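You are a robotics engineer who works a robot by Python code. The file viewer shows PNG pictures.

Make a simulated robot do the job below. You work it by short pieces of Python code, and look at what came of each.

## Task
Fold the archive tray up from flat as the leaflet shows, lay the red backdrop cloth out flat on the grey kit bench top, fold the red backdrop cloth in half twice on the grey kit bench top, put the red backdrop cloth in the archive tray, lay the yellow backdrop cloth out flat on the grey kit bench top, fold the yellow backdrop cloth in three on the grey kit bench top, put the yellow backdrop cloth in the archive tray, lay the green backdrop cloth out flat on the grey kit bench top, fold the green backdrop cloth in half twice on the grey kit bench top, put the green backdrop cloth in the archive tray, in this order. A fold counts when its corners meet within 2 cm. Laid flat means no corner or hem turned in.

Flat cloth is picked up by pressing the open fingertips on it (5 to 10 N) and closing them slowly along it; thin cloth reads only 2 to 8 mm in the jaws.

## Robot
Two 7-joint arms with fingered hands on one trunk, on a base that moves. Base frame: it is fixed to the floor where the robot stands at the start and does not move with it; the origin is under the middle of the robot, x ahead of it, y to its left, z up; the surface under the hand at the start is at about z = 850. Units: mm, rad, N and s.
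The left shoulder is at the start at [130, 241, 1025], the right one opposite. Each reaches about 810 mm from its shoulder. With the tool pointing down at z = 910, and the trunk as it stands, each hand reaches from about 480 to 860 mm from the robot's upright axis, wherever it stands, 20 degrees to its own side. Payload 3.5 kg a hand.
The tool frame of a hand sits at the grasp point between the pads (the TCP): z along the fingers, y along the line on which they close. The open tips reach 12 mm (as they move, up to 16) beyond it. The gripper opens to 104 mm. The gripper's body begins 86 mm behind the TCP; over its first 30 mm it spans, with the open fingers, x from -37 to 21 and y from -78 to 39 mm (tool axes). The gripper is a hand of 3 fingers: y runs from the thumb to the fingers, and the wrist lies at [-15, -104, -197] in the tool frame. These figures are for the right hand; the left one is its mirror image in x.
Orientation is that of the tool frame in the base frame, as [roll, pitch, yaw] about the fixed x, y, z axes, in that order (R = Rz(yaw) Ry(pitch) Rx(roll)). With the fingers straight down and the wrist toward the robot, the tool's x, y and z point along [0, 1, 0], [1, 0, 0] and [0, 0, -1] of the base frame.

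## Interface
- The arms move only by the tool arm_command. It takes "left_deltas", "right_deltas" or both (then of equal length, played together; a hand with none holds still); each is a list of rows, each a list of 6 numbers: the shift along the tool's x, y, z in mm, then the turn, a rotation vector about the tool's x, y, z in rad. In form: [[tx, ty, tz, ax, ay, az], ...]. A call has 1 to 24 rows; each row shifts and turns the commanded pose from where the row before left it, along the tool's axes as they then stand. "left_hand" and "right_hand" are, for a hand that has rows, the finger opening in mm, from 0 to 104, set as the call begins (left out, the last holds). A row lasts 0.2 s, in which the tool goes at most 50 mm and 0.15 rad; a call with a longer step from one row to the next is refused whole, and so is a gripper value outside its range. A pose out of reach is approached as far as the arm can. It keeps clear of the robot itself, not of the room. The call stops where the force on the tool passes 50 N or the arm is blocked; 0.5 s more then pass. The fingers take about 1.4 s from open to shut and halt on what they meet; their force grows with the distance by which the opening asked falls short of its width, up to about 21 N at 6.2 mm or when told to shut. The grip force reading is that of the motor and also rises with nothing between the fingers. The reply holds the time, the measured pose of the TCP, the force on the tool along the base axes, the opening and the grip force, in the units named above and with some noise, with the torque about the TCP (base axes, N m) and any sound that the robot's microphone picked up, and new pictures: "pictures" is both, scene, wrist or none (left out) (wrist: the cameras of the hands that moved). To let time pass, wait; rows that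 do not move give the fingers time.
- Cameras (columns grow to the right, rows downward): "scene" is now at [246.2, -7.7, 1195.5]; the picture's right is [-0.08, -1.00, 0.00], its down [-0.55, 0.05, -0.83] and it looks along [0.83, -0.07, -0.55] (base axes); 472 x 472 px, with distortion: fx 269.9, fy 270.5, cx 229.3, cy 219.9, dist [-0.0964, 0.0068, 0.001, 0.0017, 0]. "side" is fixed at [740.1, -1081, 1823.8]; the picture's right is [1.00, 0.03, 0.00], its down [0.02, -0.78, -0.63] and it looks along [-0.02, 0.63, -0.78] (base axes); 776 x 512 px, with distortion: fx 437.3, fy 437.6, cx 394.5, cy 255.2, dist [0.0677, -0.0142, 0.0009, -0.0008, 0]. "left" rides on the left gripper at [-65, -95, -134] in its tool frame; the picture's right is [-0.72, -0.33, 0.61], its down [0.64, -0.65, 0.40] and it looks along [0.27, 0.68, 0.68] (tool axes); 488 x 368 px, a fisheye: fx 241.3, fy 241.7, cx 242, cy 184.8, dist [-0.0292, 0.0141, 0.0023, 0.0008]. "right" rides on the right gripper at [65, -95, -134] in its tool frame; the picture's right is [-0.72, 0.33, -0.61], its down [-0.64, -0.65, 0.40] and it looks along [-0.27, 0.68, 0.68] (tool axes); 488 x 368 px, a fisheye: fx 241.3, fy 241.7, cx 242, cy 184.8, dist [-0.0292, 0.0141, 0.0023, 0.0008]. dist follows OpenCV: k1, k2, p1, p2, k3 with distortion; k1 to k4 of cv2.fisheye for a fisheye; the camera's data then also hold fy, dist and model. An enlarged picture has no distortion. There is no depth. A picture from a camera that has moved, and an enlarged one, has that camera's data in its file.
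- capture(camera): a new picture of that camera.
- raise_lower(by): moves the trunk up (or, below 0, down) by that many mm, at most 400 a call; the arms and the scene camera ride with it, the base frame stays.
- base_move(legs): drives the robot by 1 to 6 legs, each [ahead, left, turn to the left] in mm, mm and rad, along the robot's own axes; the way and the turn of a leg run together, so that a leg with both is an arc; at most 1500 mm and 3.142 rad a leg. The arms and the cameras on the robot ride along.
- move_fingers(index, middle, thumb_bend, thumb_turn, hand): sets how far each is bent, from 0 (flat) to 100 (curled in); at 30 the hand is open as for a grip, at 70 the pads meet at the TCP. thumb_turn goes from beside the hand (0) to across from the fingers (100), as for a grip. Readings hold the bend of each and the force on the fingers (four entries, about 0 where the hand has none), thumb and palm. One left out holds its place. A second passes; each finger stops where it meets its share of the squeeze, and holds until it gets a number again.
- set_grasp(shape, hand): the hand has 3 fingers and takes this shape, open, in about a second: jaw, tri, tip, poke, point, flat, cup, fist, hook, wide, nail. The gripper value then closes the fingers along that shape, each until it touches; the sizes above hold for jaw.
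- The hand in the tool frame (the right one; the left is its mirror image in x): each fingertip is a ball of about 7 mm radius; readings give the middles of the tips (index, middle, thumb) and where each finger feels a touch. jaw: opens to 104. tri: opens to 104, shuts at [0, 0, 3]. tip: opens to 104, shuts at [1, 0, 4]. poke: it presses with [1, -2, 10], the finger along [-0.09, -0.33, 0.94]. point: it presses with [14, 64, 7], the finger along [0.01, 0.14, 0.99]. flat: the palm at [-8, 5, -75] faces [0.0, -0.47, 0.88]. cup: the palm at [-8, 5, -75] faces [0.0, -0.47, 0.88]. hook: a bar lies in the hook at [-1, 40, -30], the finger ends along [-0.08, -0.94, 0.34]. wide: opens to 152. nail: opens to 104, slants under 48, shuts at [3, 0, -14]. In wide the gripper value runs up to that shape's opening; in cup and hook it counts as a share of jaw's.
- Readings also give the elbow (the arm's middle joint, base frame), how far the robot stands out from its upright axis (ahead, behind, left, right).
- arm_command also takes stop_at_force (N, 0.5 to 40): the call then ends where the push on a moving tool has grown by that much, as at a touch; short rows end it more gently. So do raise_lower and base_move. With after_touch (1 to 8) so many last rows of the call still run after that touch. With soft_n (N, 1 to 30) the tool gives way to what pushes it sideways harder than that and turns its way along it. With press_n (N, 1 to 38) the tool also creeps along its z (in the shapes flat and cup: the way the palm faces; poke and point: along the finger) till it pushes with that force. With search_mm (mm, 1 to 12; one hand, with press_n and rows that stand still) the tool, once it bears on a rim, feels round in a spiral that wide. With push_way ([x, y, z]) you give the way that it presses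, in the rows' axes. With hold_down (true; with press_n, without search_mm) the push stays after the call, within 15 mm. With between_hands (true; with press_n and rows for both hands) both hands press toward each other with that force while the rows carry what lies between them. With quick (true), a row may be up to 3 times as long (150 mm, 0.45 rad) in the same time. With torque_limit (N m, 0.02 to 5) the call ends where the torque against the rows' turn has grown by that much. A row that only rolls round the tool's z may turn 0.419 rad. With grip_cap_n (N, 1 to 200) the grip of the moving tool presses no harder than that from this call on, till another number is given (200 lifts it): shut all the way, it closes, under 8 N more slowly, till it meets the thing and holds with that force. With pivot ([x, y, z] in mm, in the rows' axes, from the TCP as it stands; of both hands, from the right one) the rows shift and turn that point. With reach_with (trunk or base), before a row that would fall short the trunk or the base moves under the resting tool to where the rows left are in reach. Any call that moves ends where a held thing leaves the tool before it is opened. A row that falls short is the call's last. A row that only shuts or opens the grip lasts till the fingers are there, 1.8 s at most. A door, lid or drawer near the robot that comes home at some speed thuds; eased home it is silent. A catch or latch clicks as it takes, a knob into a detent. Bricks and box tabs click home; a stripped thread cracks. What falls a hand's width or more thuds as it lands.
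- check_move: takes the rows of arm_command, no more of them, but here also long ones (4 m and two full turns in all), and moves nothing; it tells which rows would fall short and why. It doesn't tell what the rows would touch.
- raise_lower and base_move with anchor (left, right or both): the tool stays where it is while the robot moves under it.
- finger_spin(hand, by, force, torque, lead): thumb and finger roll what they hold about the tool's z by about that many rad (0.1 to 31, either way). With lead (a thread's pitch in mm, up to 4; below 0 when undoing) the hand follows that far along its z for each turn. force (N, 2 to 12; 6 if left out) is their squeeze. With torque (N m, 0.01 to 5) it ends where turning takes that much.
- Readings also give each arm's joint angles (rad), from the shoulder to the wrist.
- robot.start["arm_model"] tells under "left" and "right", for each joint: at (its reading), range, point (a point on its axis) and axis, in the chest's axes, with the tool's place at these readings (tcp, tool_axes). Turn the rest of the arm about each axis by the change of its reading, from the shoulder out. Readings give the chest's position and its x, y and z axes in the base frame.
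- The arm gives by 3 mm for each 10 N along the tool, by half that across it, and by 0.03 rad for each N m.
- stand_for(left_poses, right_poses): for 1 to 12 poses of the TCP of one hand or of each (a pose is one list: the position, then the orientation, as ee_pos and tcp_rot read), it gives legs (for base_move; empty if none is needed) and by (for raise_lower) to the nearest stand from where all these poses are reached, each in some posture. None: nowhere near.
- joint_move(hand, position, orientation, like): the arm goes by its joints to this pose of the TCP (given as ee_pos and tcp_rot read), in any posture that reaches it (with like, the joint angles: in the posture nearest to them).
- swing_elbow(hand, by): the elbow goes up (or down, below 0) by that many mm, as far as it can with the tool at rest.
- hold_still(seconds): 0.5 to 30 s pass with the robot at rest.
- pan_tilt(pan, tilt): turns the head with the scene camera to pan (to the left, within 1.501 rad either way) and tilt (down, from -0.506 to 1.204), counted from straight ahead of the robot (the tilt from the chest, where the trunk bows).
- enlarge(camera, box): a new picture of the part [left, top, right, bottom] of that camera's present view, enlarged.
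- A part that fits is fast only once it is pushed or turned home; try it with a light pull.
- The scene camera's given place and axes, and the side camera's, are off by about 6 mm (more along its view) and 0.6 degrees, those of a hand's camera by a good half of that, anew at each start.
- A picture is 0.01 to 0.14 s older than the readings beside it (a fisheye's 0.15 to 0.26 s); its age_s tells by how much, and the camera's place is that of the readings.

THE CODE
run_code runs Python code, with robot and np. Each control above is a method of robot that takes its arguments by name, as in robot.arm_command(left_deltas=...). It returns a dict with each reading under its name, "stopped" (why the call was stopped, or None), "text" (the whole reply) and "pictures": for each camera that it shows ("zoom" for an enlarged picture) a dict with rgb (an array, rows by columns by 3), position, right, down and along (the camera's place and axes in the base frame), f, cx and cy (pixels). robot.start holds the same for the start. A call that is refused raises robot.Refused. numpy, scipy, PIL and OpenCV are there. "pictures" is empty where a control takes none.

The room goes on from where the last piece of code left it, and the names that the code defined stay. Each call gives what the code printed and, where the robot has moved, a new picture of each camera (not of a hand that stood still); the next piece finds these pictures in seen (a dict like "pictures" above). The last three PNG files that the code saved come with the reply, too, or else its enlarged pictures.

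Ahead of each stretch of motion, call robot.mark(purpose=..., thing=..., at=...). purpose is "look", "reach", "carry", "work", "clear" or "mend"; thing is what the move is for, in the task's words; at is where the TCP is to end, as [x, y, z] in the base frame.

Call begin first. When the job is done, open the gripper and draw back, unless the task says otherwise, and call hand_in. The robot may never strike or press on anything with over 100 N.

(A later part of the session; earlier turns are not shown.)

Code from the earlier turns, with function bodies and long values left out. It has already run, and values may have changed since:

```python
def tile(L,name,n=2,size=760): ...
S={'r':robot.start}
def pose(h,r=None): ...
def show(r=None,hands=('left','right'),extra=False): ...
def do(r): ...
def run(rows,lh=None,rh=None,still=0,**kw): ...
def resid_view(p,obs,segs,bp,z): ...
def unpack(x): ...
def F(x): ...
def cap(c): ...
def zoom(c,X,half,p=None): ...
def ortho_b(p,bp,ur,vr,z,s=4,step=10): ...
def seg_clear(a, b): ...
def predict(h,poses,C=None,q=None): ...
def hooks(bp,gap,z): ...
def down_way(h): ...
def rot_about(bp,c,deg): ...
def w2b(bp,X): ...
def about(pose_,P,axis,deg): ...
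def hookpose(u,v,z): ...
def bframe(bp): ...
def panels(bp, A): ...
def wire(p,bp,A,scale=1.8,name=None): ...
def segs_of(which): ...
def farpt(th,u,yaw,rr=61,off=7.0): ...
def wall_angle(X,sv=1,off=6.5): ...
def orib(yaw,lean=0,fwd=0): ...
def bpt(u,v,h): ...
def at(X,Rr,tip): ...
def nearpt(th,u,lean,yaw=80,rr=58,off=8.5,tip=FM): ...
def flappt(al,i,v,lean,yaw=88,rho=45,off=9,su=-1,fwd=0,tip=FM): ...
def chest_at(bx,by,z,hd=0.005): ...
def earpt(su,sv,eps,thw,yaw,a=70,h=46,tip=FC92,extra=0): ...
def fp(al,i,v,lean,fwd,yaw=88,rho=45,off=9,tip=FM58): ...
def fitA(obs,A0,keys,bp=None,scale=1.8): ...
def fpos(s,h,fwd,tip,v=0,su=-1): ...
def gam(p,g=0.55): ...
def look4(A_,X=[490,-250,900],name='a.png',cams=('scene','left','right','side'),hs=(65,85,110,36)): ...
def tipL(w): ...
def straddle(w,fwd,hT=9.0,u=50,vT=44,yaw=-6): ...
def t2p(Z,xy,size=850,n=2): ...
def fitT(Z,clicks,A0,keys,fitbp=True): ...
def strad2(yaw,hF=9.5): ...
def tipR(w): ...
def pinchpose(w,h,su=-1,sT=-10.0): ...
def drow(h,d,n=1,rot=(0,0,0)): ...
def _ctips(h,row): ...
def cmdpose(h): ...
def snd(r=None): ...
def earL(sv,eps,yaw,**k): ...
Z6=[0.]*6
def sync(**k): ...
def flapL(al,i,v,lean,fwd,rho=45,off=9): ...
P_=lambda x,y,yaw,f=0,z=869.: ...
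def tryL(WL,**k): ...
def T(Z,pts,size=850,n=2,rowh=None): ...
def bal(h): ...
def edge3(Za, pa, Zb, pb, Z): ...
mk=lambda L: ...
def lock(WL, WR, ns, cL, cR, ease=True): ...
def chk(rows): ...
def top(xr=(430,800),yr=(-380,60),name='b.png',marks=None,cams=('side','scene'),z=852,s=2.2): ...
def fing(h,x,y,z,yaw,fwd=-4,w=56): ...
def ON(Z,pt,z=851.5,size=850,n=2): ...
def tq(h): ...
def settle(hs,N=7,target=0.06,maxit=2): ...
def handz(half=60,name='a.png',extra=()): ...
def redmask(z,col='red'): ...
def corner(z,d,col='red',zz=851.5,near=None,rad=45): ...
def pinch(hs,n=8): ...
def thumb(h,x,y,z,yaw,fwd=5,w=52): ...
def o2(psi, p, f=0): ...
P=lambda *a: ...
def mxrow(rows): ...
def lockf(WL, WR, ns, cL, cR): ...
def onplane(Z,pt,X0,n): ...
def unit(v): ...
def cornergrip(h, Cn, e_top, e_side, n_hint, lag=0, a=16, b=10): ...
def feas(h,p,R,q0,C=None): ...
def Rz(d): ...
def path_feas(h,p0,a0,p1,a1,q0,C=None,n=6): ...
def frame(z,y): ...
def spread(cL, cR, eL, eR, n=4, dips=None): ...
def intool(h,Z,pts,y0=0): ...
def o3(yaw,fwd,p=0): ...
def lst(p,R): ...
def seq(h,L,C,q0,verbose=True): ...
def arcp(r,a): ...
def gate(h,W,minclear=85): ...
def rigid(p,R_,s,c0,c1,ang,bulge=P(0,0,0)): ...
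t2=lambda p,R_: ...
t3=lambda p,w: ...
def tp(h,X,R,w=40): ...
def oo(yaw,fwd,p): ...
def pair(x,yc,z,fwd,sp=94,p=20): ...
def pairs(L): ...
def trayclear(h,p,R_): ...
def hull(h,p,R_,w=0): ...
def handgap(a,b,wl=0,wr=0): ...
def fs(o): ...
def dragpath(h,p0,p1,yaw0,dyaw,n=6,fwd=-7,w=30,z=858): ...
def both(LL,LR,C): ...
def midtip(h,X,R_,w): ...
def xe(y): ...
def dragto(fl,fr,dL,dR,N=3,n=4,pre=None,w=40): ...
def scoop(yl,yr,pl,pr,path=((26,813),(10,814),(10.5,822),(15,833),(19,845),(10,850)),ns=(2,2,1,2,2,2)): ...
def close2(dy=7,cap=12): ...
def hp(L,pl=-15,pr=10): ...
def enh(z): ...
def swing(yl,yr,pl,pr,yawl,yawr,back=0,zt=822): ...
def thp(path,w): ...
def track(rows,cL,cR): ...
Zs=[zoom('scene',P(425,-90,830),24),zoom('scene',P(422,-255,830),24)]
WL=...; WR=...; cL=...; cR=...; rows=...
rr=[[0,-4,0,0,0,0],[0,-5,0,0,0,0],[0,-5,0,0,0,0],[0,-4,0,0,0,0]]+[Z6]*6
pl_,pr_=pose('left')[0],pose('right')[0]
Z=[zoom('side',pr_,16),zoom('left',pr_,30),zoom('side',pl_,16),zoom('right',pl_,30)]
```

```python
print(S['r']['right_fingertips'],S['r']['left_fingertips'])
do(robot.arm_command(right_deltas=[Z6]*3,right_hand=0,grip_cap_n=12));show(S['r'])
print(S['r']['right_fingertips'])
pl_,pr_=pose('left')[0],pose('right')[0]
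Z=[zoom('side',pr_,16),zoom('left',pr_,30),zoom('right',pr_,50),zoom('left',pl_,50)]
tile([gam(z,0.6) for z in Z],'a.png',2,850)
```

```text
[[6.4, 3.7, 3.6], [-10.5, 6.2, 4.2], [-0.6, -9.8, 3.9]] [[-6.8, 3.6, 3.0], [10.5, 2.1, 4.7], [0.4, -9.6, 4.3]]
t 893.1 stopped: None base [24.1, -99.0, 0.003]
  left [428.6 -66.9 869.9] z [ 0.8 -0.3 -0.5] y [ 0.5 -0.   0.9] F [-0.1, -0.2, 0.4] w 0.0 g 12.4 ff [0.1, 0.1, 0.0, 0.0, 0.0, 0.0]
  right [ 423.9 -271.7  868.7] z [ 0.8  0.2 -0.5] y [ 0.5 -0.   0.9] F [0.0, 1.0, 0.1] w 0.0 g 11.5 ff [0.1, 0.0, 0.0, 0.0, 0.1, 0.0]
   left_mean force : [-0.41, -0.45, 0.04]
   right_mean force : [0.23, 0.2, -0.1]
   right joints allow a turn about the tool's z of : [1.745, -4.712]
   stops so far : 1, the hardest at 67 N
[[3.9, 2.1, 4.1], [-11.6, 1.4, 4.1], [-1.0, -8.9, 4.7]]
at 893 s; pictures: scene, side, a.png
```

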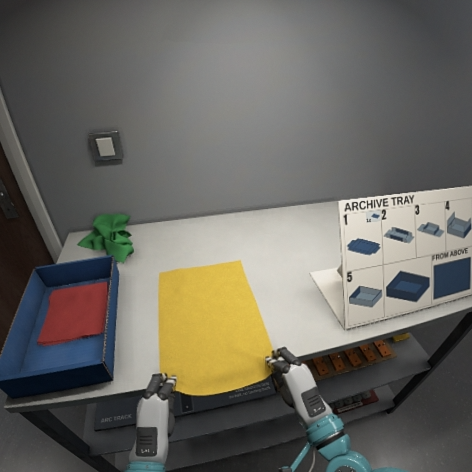

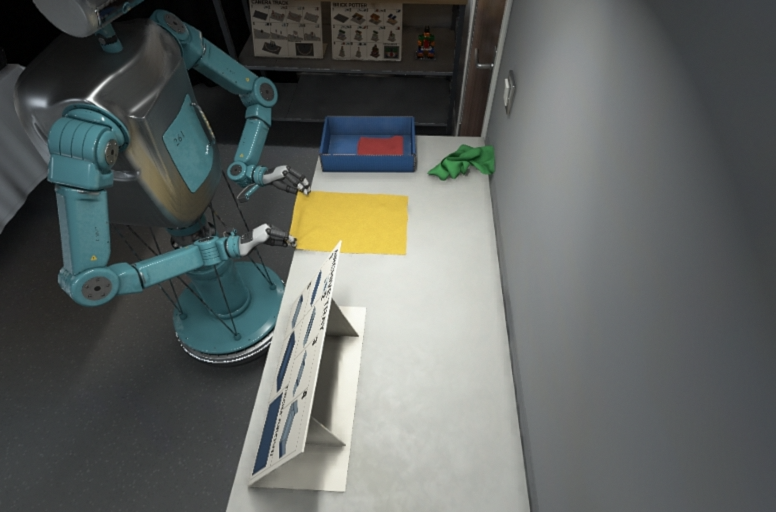

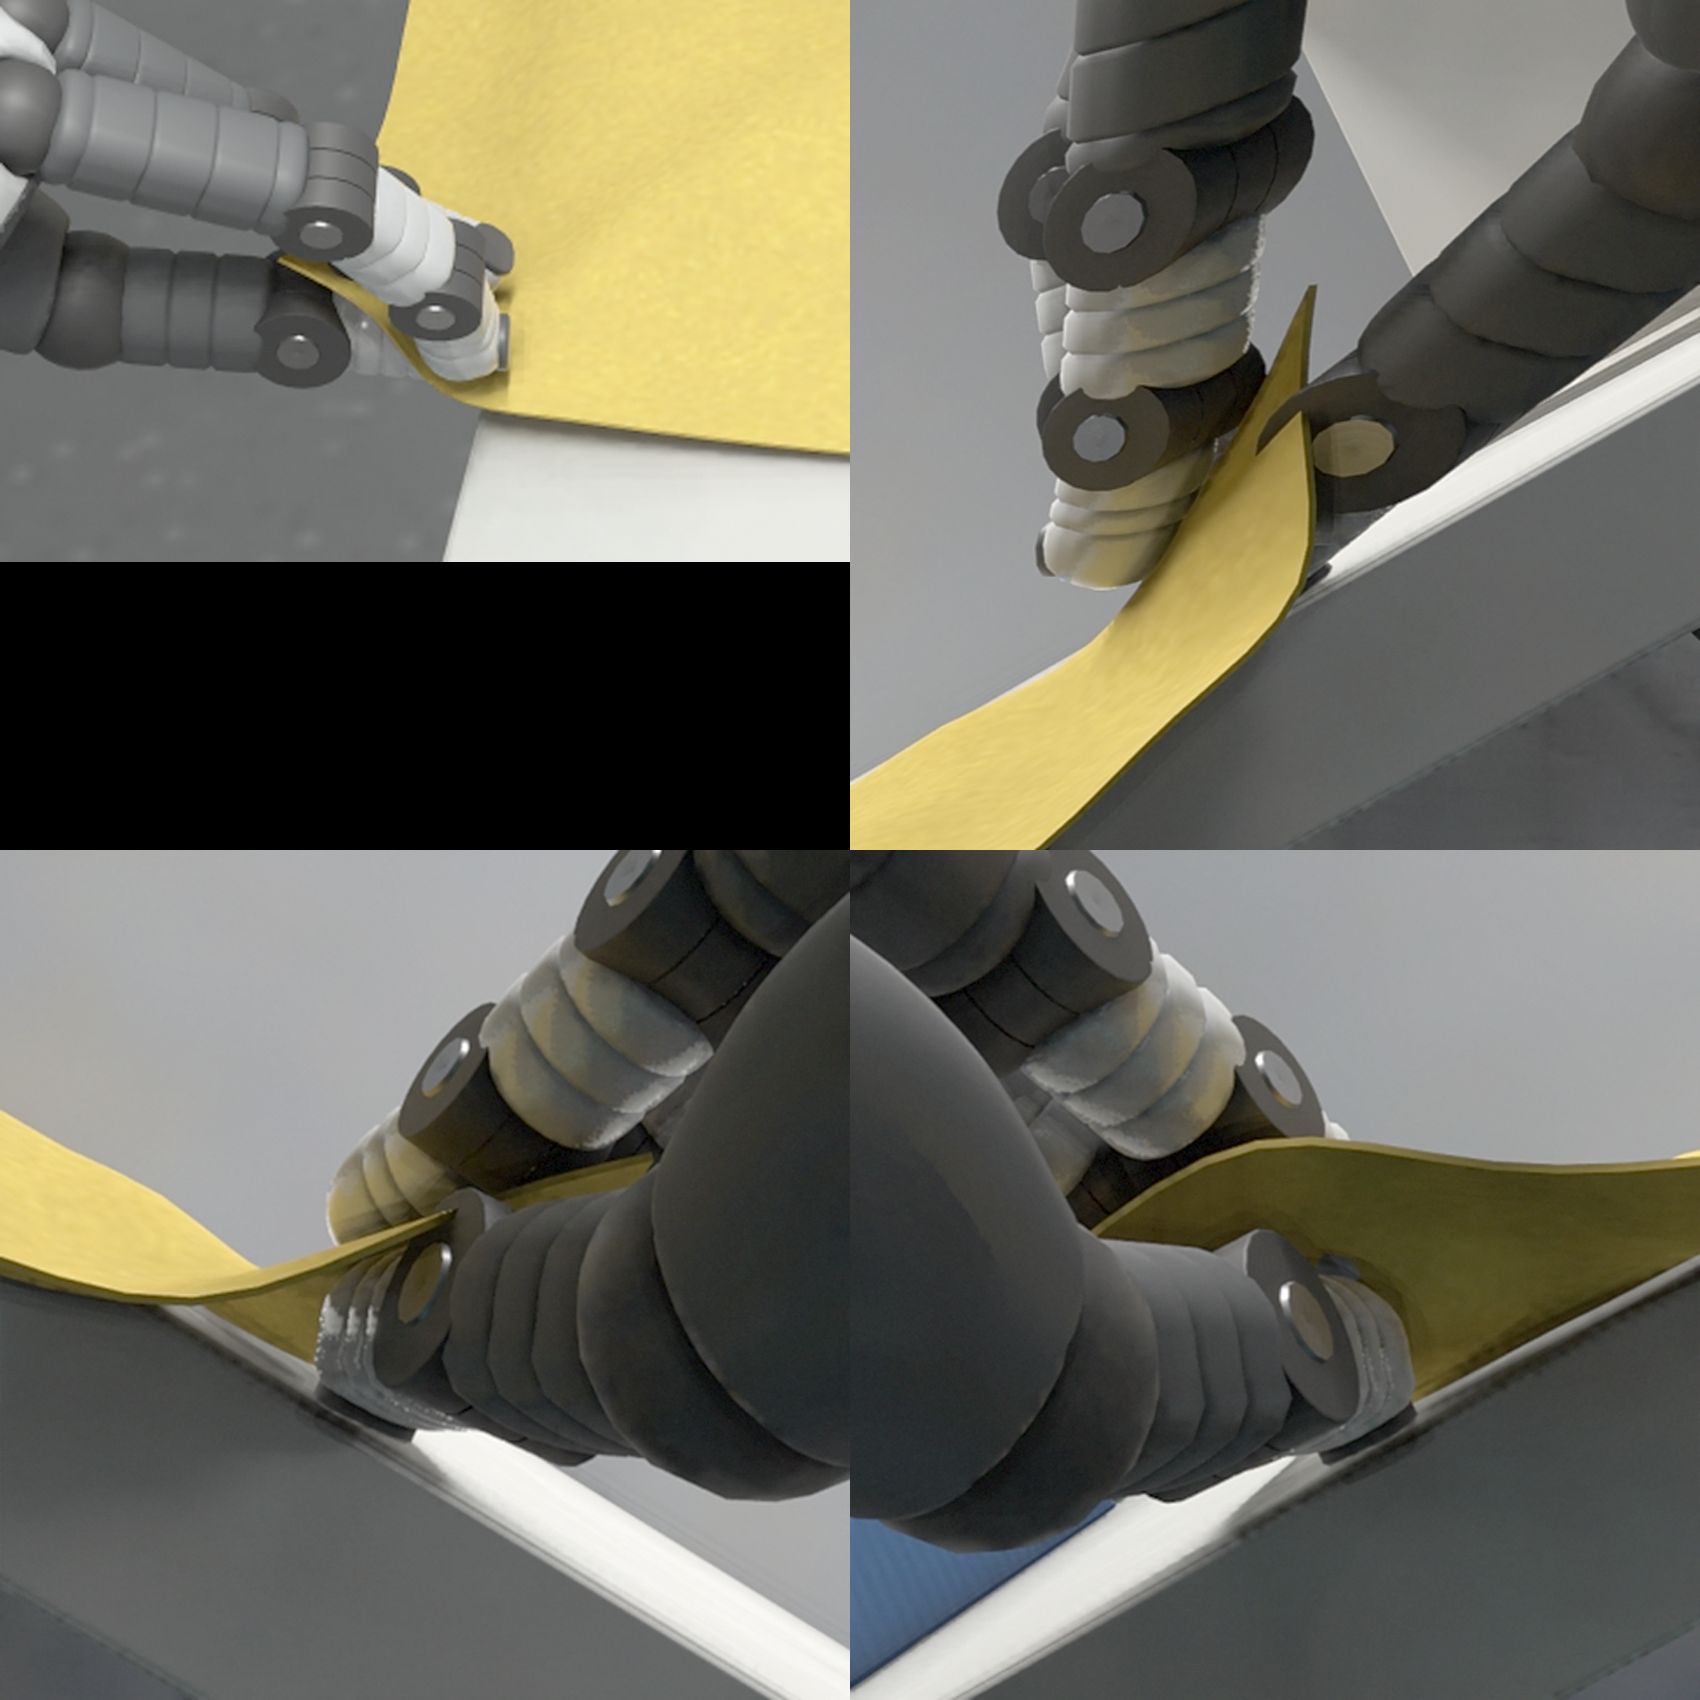

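```python
cL=cmdpose('left');cR=cmdpose('right')
L=[(453,-5,-68,-274.5,892,45),(480,-5,-70,-277,919,28),(505,-5,-71.5,-279,936,12),(541,-5,-73,-281,922,-2),(574,-5,-74,-282,900,-12),(599,-5,-75,-283,890,-17)]
WL,WR=hp(L)
rows=lockf(WL,WR,[3,3,3,3,3,4],cL,cR)
if gate('right',WR) and chk(rows):
    robot.mark(purpose='work',thing='yellow backdrop cloth',at=[611,-75,872])
    run(rows);show(S['r'])
    Z=[zoom('side',P(570,-175,870),48),zoom('side',P(560,-292,865),18),zoom('left',P(550,-130,860),130),zoom('right',P(550,-220,860),130)]
    tile([gam(z,1.0) for z in Z],'a.png',2,850)
    ZZ=top((450,800),(-340,-20),s=2.4)
```

```text
right [(0.0, 0.0, 0.37, 4.0, 201.0), (0.0, 0.0, 0.23, 4.0, 196.0), (0.0, 0.0, 0.3, 4.0, 191.0), (0.0, 0.0, 0.59, 4.0, 178.0), (0.0, 0.0, 0.67, 6.0, 162.0), (0.0, 0.0, 0.66, 6.0, 144.0)]
19 rows [(np.float64(14.3), np.float64(0.102)), (np.float64(14.3), np.float64(0.102))] every row is in reach
left fingertips at the last pose, as now bent (base frame): [[601.0, -81.0, 887.0], [598.0, -65.0, 884.0], [589.0, -76.0, 889.0]]
right fingertips at the last pose, as now bent (base frame): [[595.0, -278.0, 886.0], [594.0, -293.0, 884.0], [584.0, -283.0, 888.0]]
t 897.6 stopped: None base [24.1, -99.0, 0.003]
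  left [597.8 -74.5 891.6] z [-0.3 -0.3 -0.9] y [ 1.  -0.  -0.3] F [0.1, 0.4, -0.7] w 0.0 g 11.6 ff [0.0, 0.0, 0.1, 0.1, 0.0, 0.0]
  right [ 591.5 -283.8  889.2] z [-0.3  0.2 -0.9] y [ 1.   0.  -0.3] F [-0.6, 0.4, -0.5] w 0.0 g 11.9 ff [0.0, 0.0, 0.1, 0.1, 0.0, 0.0]
   left joints allow a turn about the tool's z of : [1.222, -0.873]
   right joints allow a turn about the tool's z of : [1.396, -1.222]
   stops so far : 1, the hardest at 67 N
at 898 s; pictures: scene, right, left, side, a.png, b.png
```

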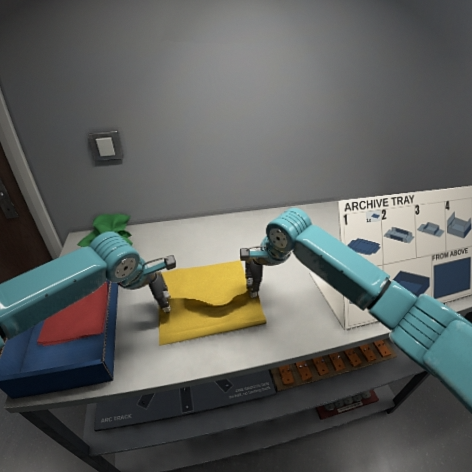

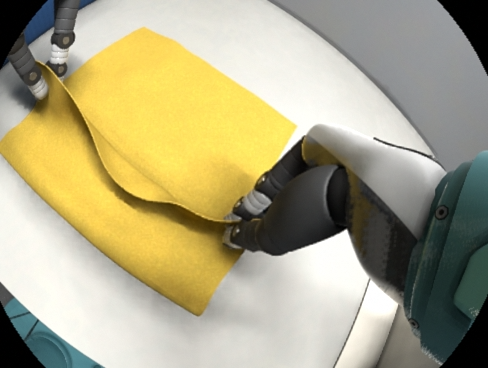

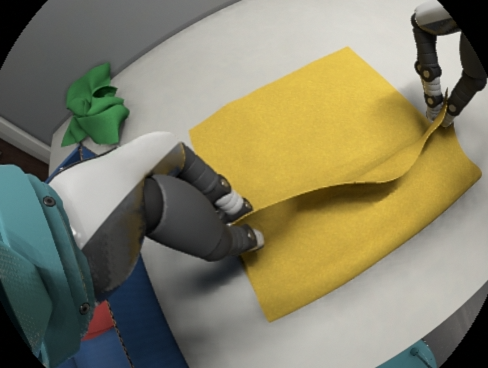

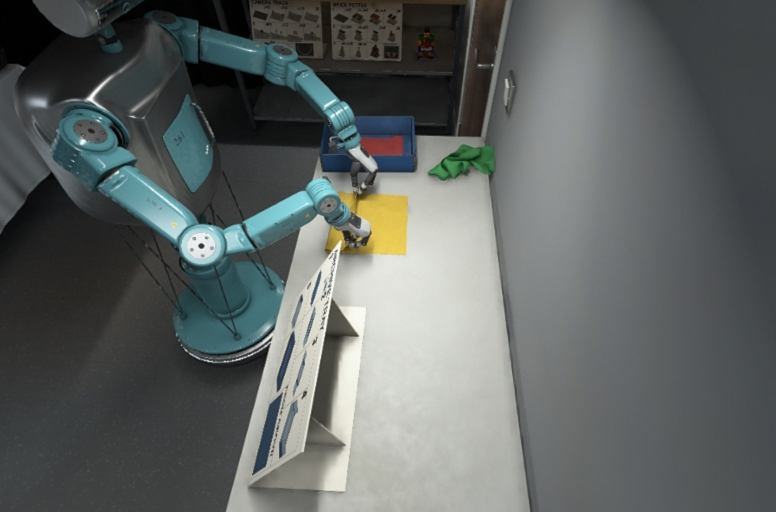

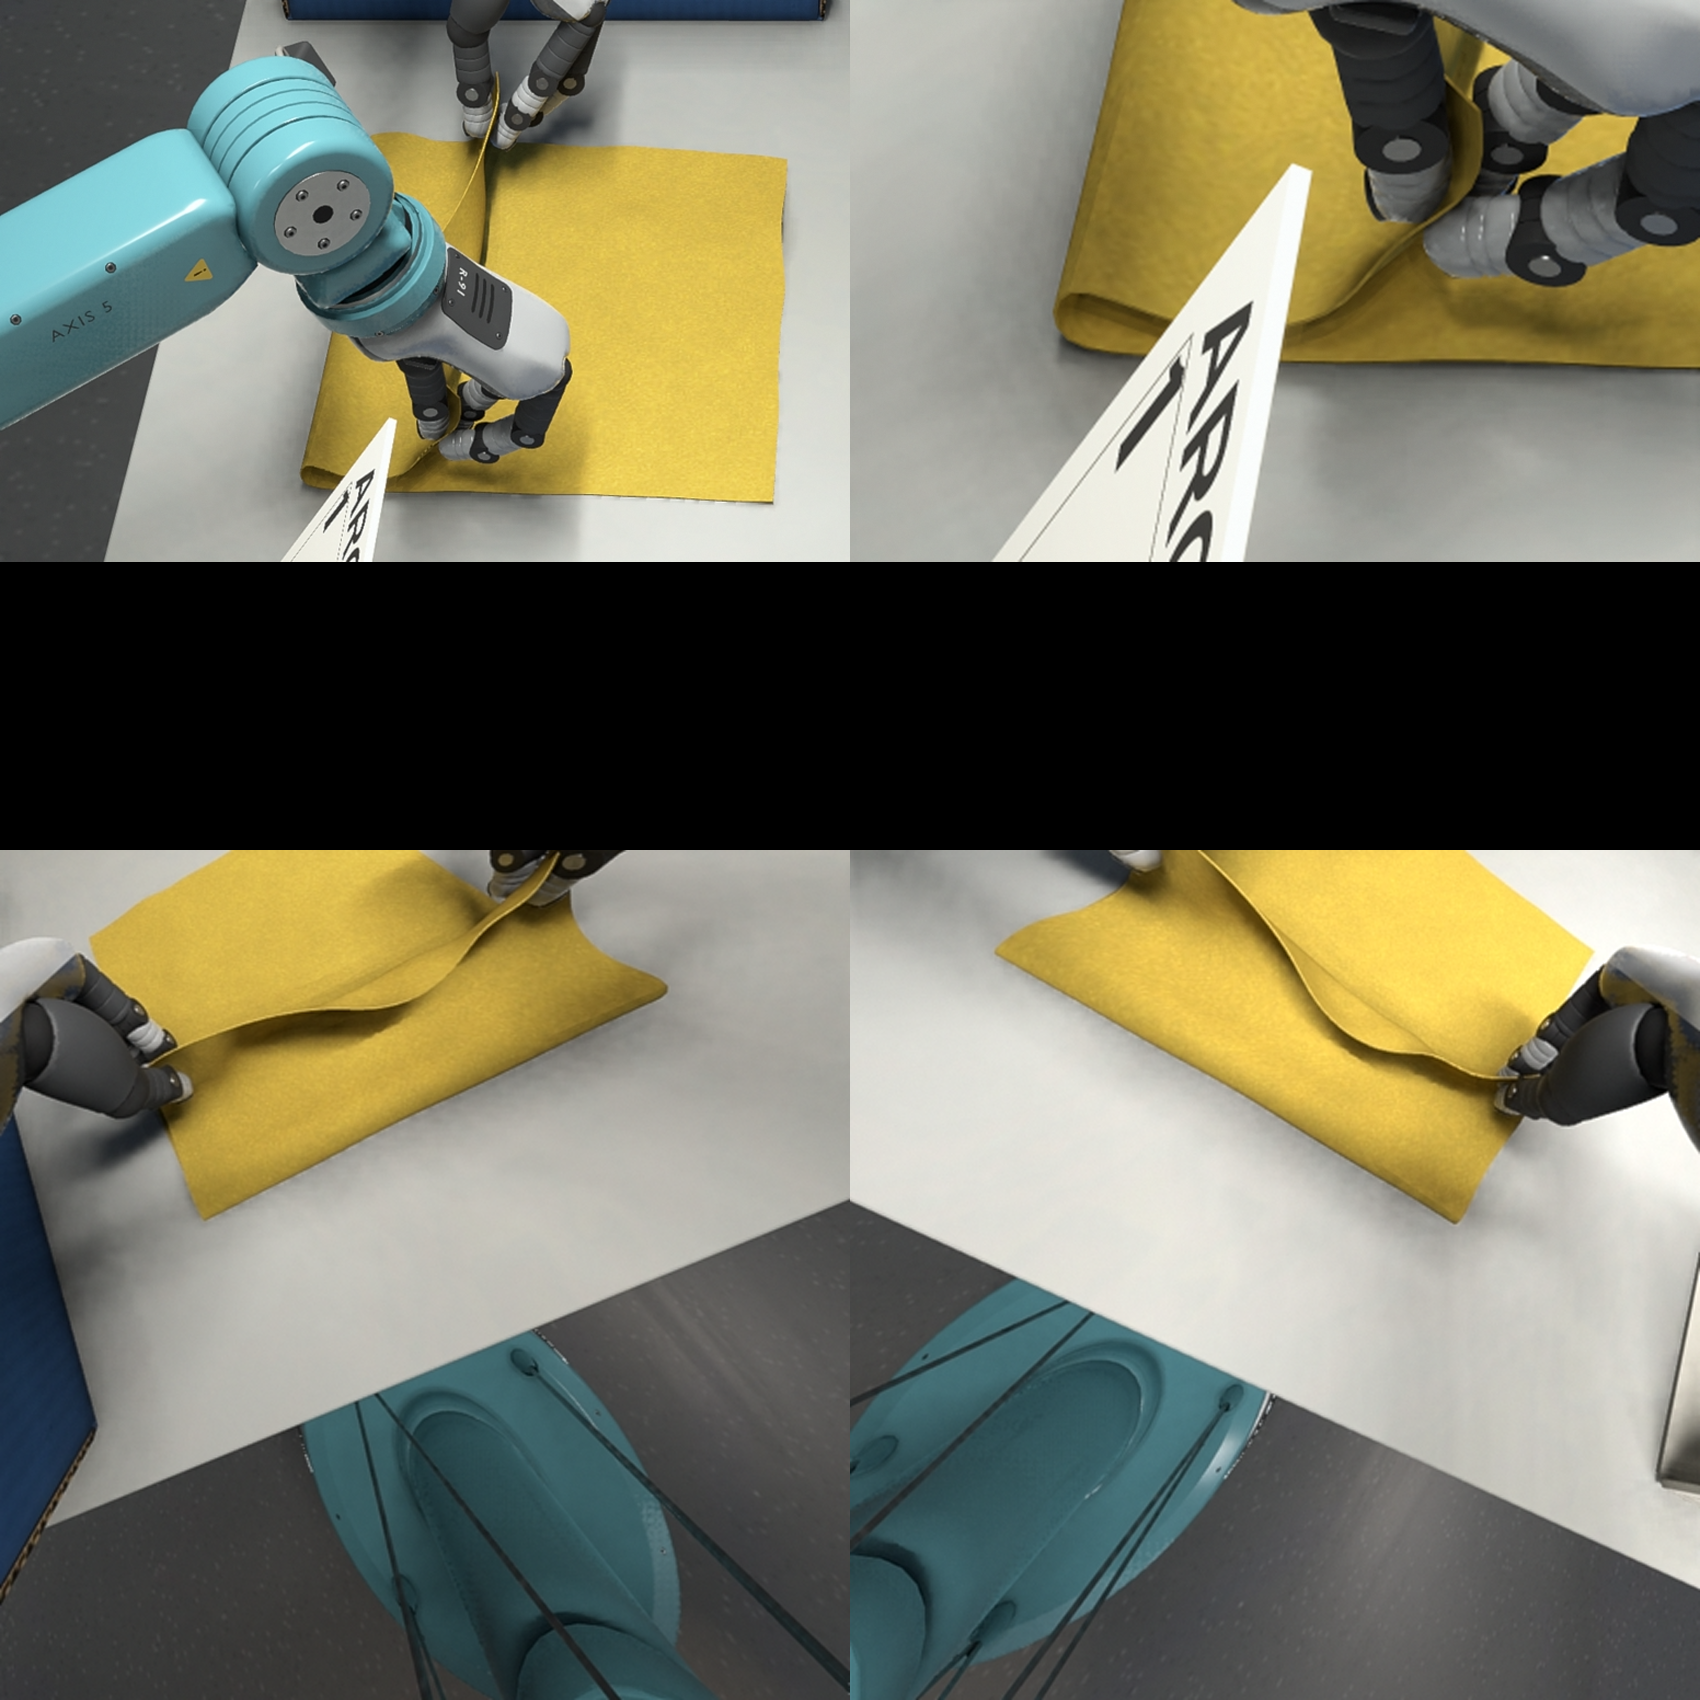

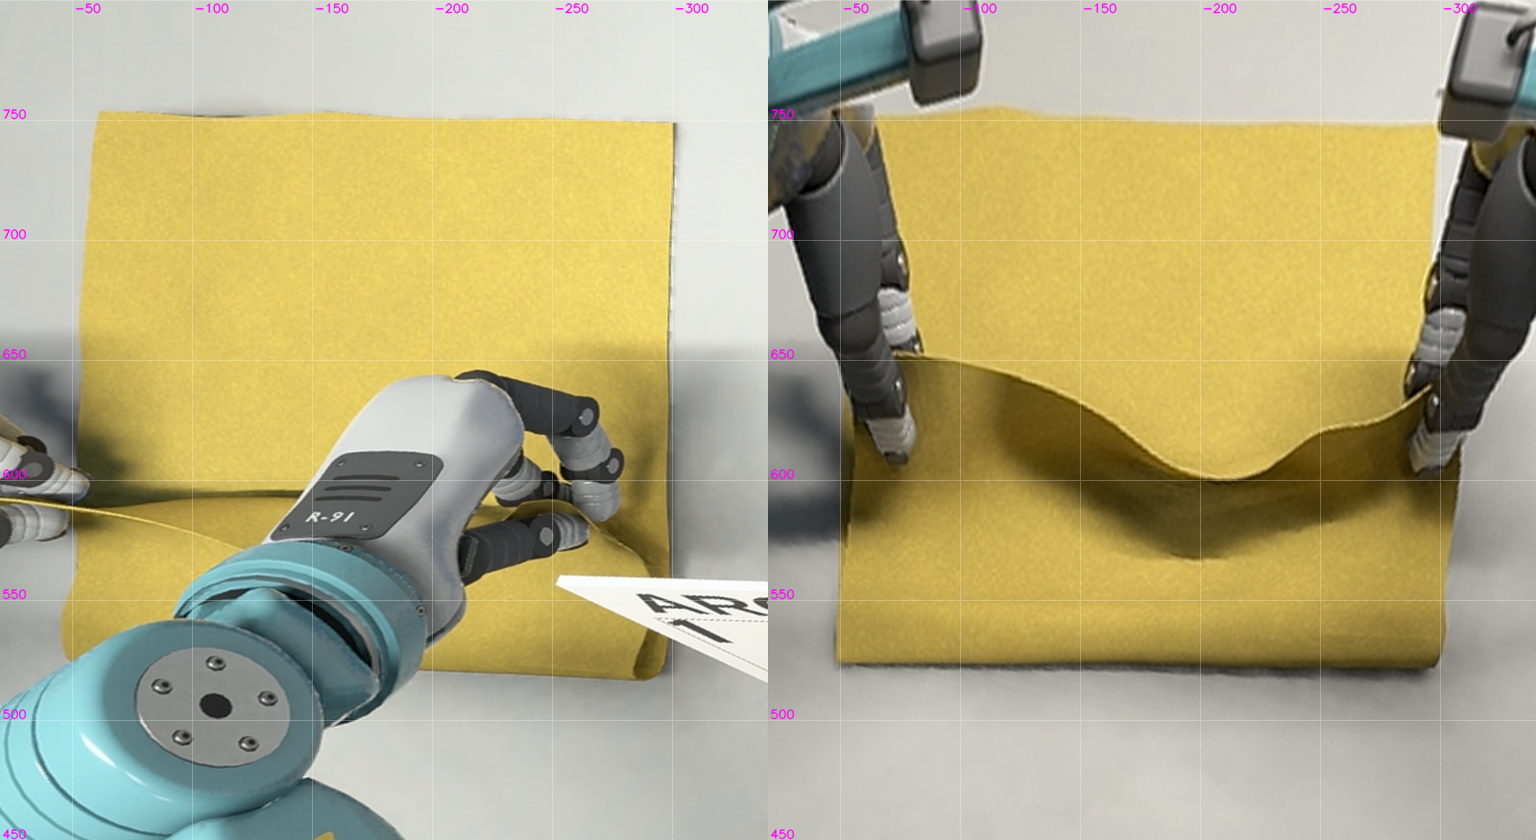

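```python
cL=cmdpose('left');cR=cmdpose('right')
WL,WR=hp([(608,-3,-74,-284,883,-18),(615,-3,-74,-284.5,873,-18)])
rows=lockf(WL,WR,[3,3],cL,cR)
if chk(rows) and gate('right',WR):
    run(rows,stop_at_force=6);show(S['r'])
    Z=[zoom('side',P(570,-175,870),48),zoom('side',P(565,-292,865),20),zoom('left',P(570,-130,860),120),zoom('right',P(570,-220,860),120)]
    tile([gam(z,1.0) for z in Z],'a.png',2,850)
    ZZ=top((450,800),(-340,-20),s=2.4)
```

```text
6 rows [(np.float64(4.2), np.float64(0.008)), (np.float64(4.6), np.float64(0.008))] every row is in reach
left fingertips at the last pose, as now bent (base frame): [[618.0, -81.0, 869.0], [615.0, -64.0, 866.0], [605.0, -75.0, 872.0]]
right fingertips at the last pose, as now bent (base frame): [[614.0, -280.0, 869.0], [613.0, -294.0, 866.0], [603.0, -286.0, 871.0]]
right [(0.0, 0.0, 0.64, 6.0, 138.0), (0.0, 0.0, 0.68, 6.0, 135.0)]
t 899.5 stopped: None base [24.1, -99.0, 0.003]
  left [614.9 -75.6 872.3] z [-0.3 -0.3 -0.9] y [ 0.9 -0.  -0.3] F [0.0, 0.8, 0.8] w 0.0 g 12.1 ff [0.1, 0.0, 0.0, 0.0, 0.0, 0.0]
  right [ 611.1 -283.   871.9] z [-0.3  0.2 -0.9] y [ 0.9  0.  -0.3] F [0.9, 0.5, -0.4] w 0.0 g 12.0 ff [0.1, 0.1, 0.0, 0.0, 0.0, 0.0]
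   left joints allow a turn about the tool's z of : [0.873, -0.698]
   right joints allow a turn about the tool's z of : [1.222, -0.873]
   stops so far : 1, the hardest at 67 N
at 901 s; pictures: scene, right, left, side, a.png, b.png
```

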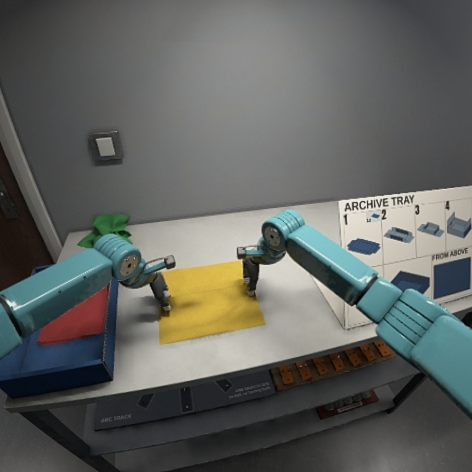

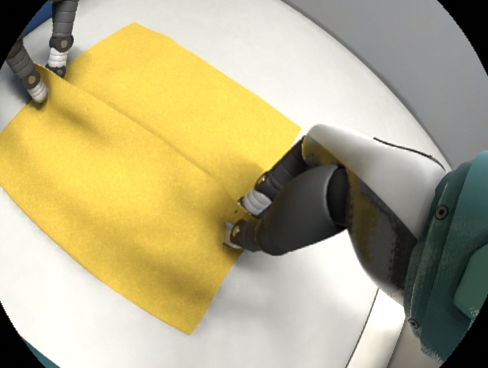

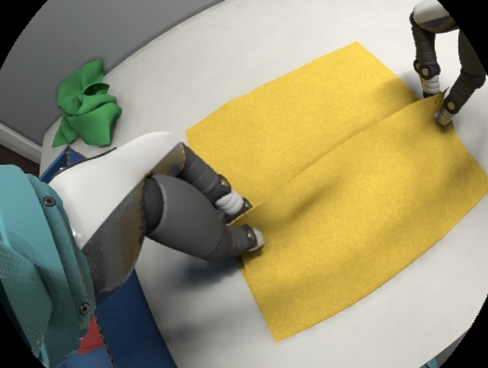

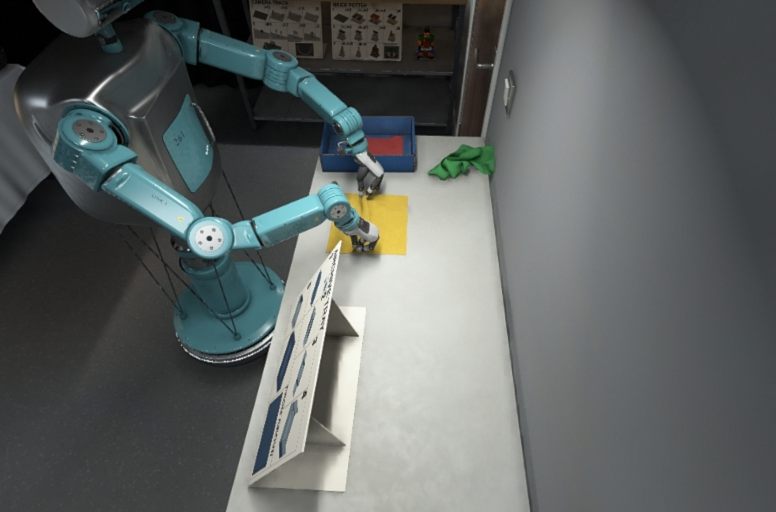

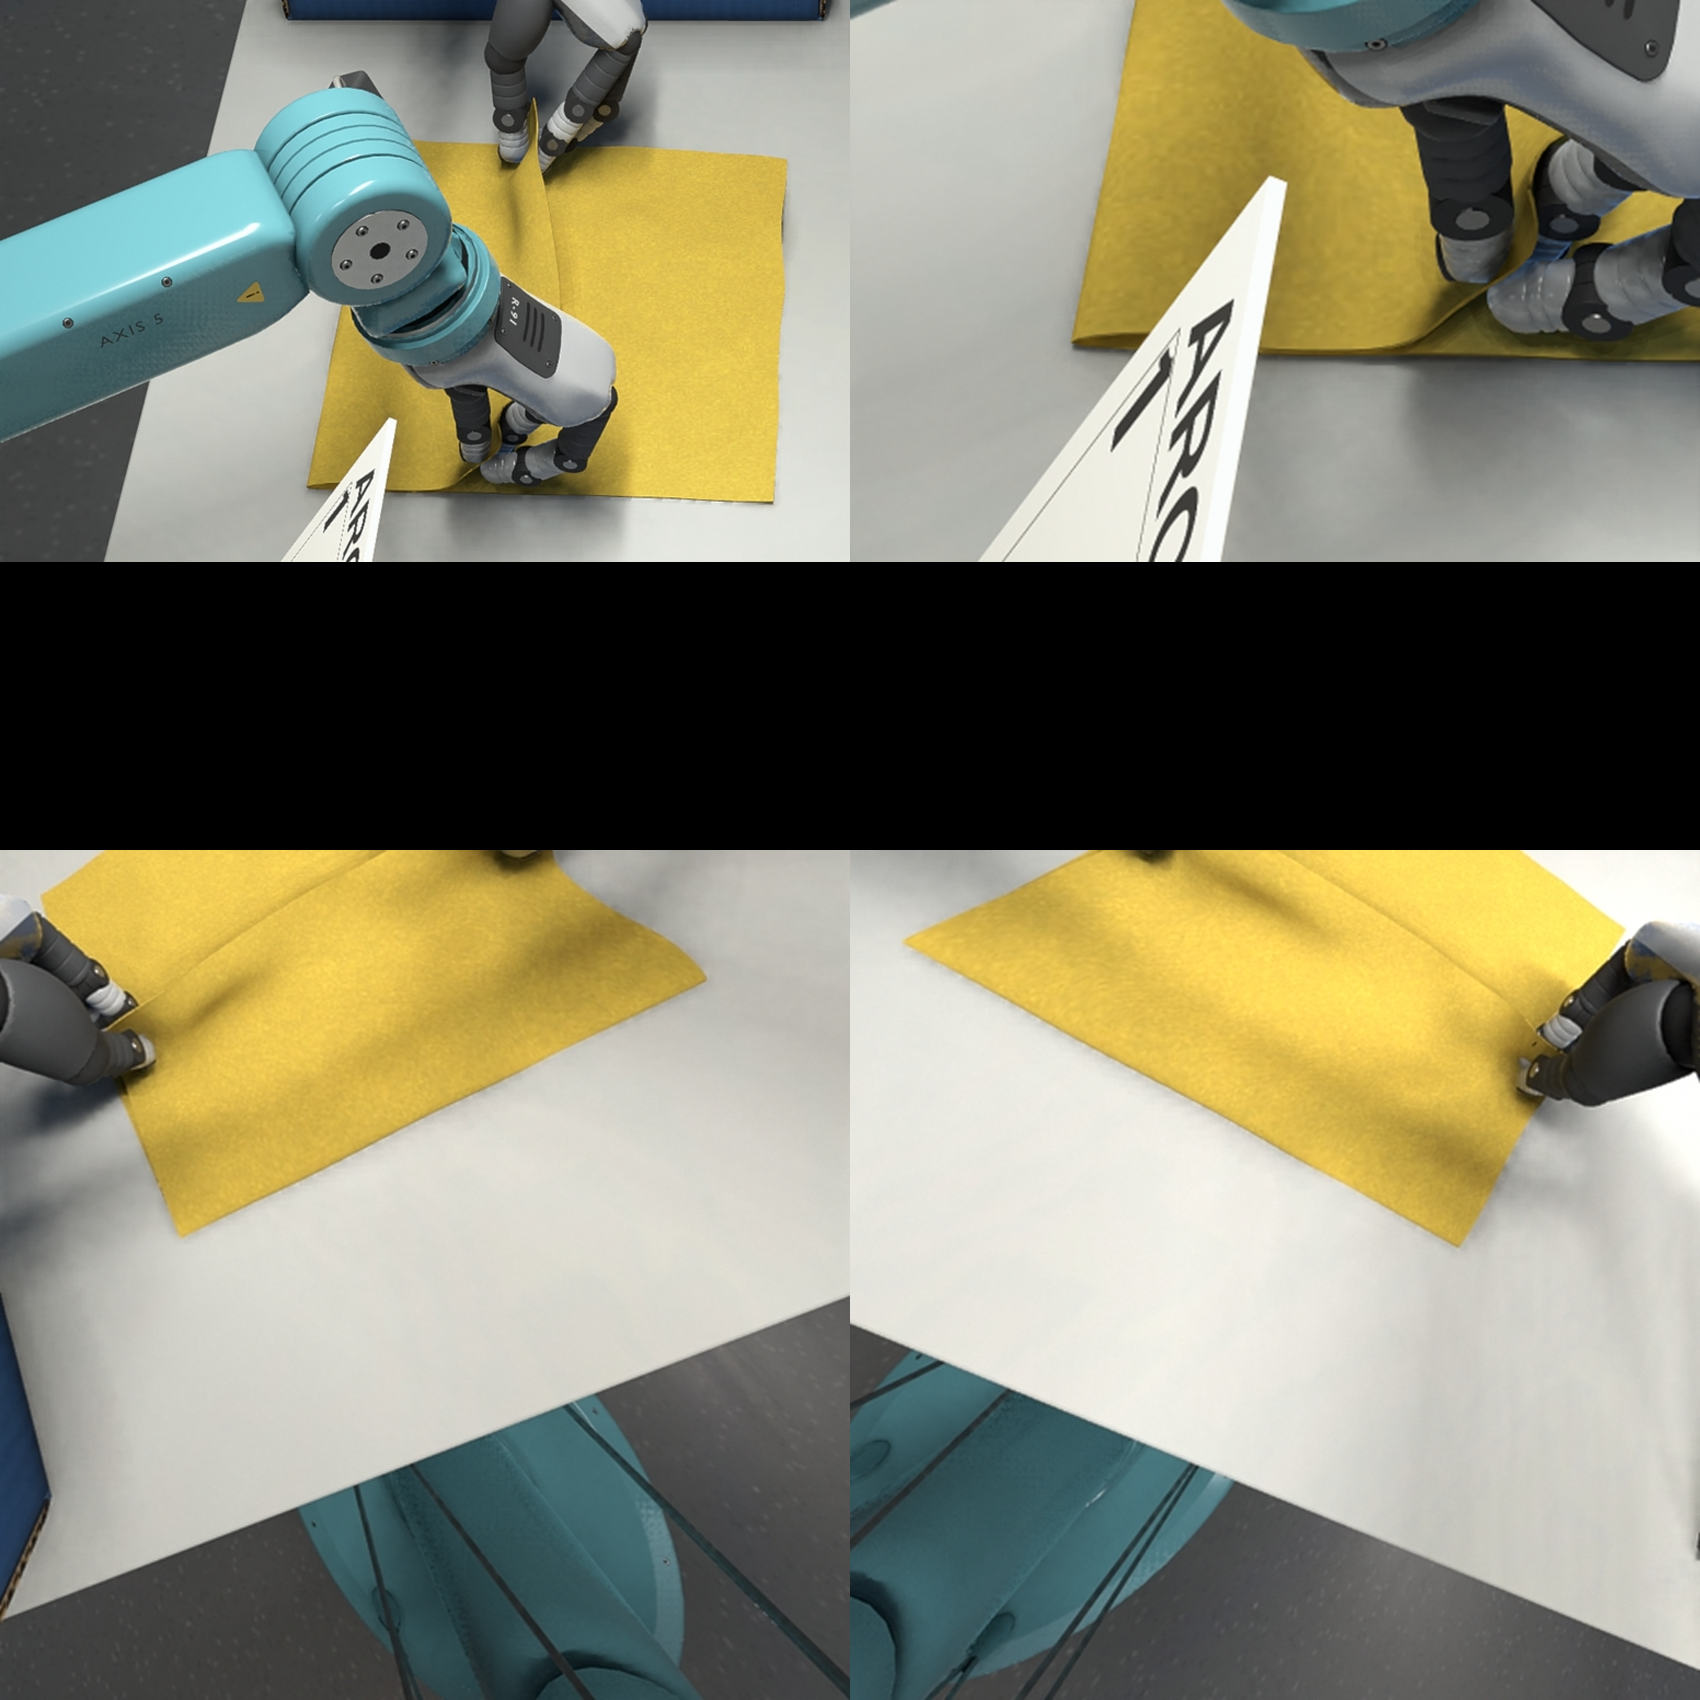

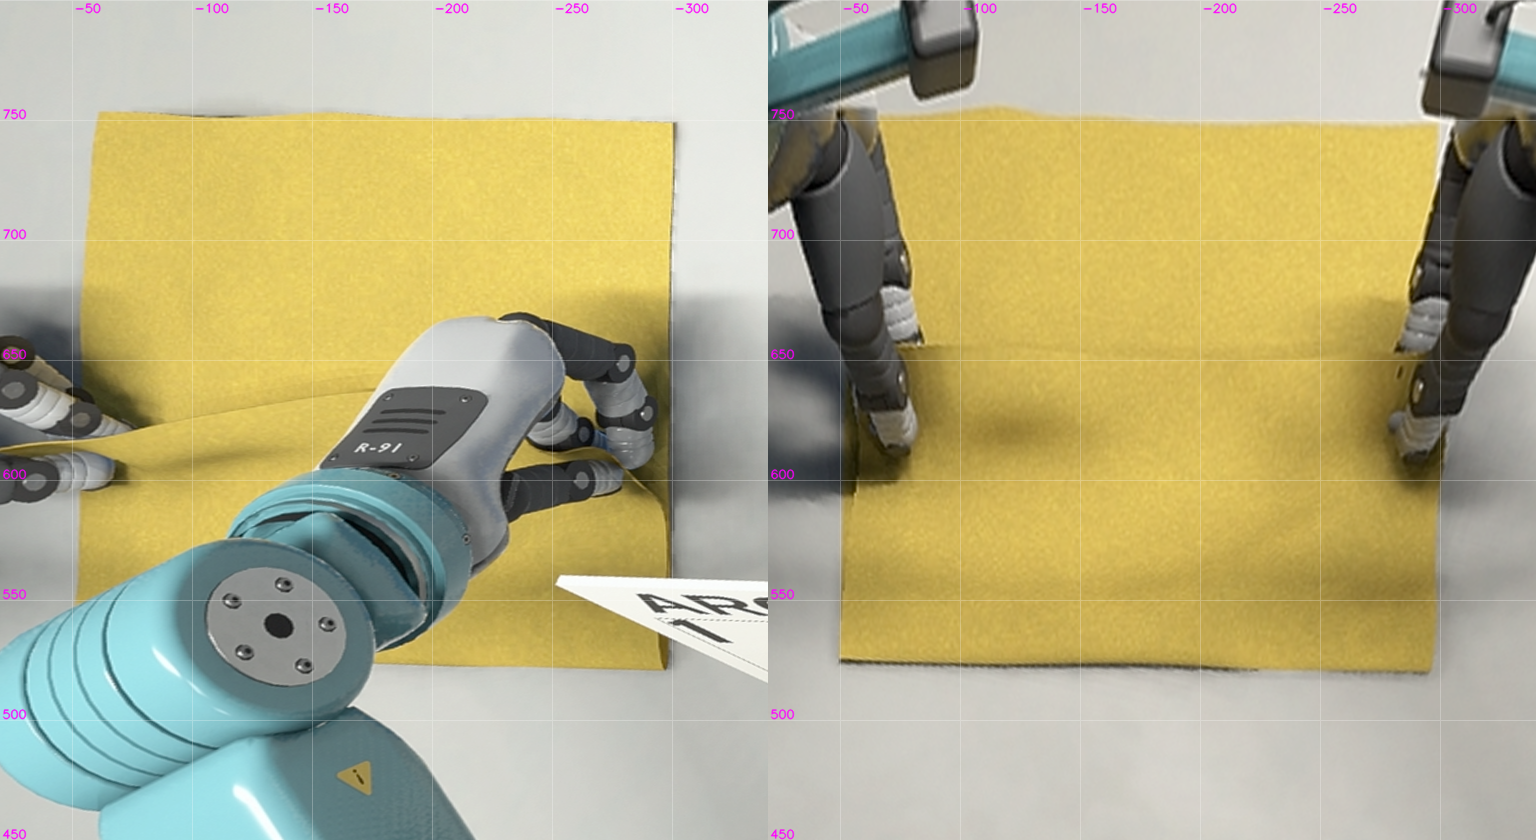

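```python
robot.mark(purpose='clear',thing='yellow backdrop cloth',at=[640,-75,912])
cL=cmdpose('left');cR=cmdpose('right')
WL=[(cL[0]+P(17,0,8),cL[1]),(cL[0]+P(29,0,22),o3(-2,-14,-12)),(cL[0]+P(22,0,42),o3(-6,-9,-8))]
WR=[(cR[0]+P(17,0,8),cR[1]),(cR[0]+P(29,0,22),o3(1,-14,8)),(cR[0]+P(22,2,42),o3(4,-9,6))]
rows=lockf(WL,WR,[4,2,2],cL,cR)
assert gate('right',WR) and chk(rows)
run(rows,lh=44,rh=44);show(S['r'])
Zs=[zoom('side',[620,-180,860],55),zoom('scene',[620,-180,860],100)]
Z=[zoom('left',[610,-75,855],90),zoom('right',[610,-285,855],90)]+Zs
tile([gam(z,0.8) for z in Z],'a.png',2,850)
ZZ=top((480,800),(-340,-20),'b.png',s=2.6)
```

```text
right [(0.0, 0.0, 0.69, 6.0, 133.0), (0.0, 0.0, 0.71, 6.0, 139.0), (0.0, 0.0, 0.7, 6.0, 151.0)]
8 rows [(np.float64(12.2), np.float64(0.075)), (np.float64(12.2), np.float64(0.06))] every row is in reach
left fingertips at the last pose, as now bent (base frame): [[640.0, -81.0, 911.0], [639.0, -64.0, 910.0], [628.0, -74.0, 913.0]]
right fingertips at the last pose, as now bent (base frame): [[636.0, -278.0, 911.0], [637.0, -293.0, 909.0], [626.0, -284.0, 912.0]]
t 903.3 stopped: None base [24.2, -99.0, 0.003]
  left [636.1 -73.4 915.3] z [-0.2 -0.1 -1. ] y [ 1.  -0.1 -0.2] F [0.8, -0.9, 0.6] w 43.0 g 0.0 ff [0.0, 0.0, 0.0, 0.0, 0.0, 0.1]
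  right [ 634.5 -283.6  914.3] z [-0.2  0.1 -1. ] y [ 1.   0.1 -0.2] F [-0.1, -0.8, 0.8] w 43.4 g 0.1 ff [0.0, 0.1, 0.0, 0.0, 0.0, 0.0]
   left joints allow a turn about the tool's z of : [0.873, -0.873]
   right joints allow a turn about the tool's z of : [1.396, -1.047]
   stops so far : 1, the hardest at 67 N
at 903 s; pictures: scene, right, left, side, a.png, b.png
```

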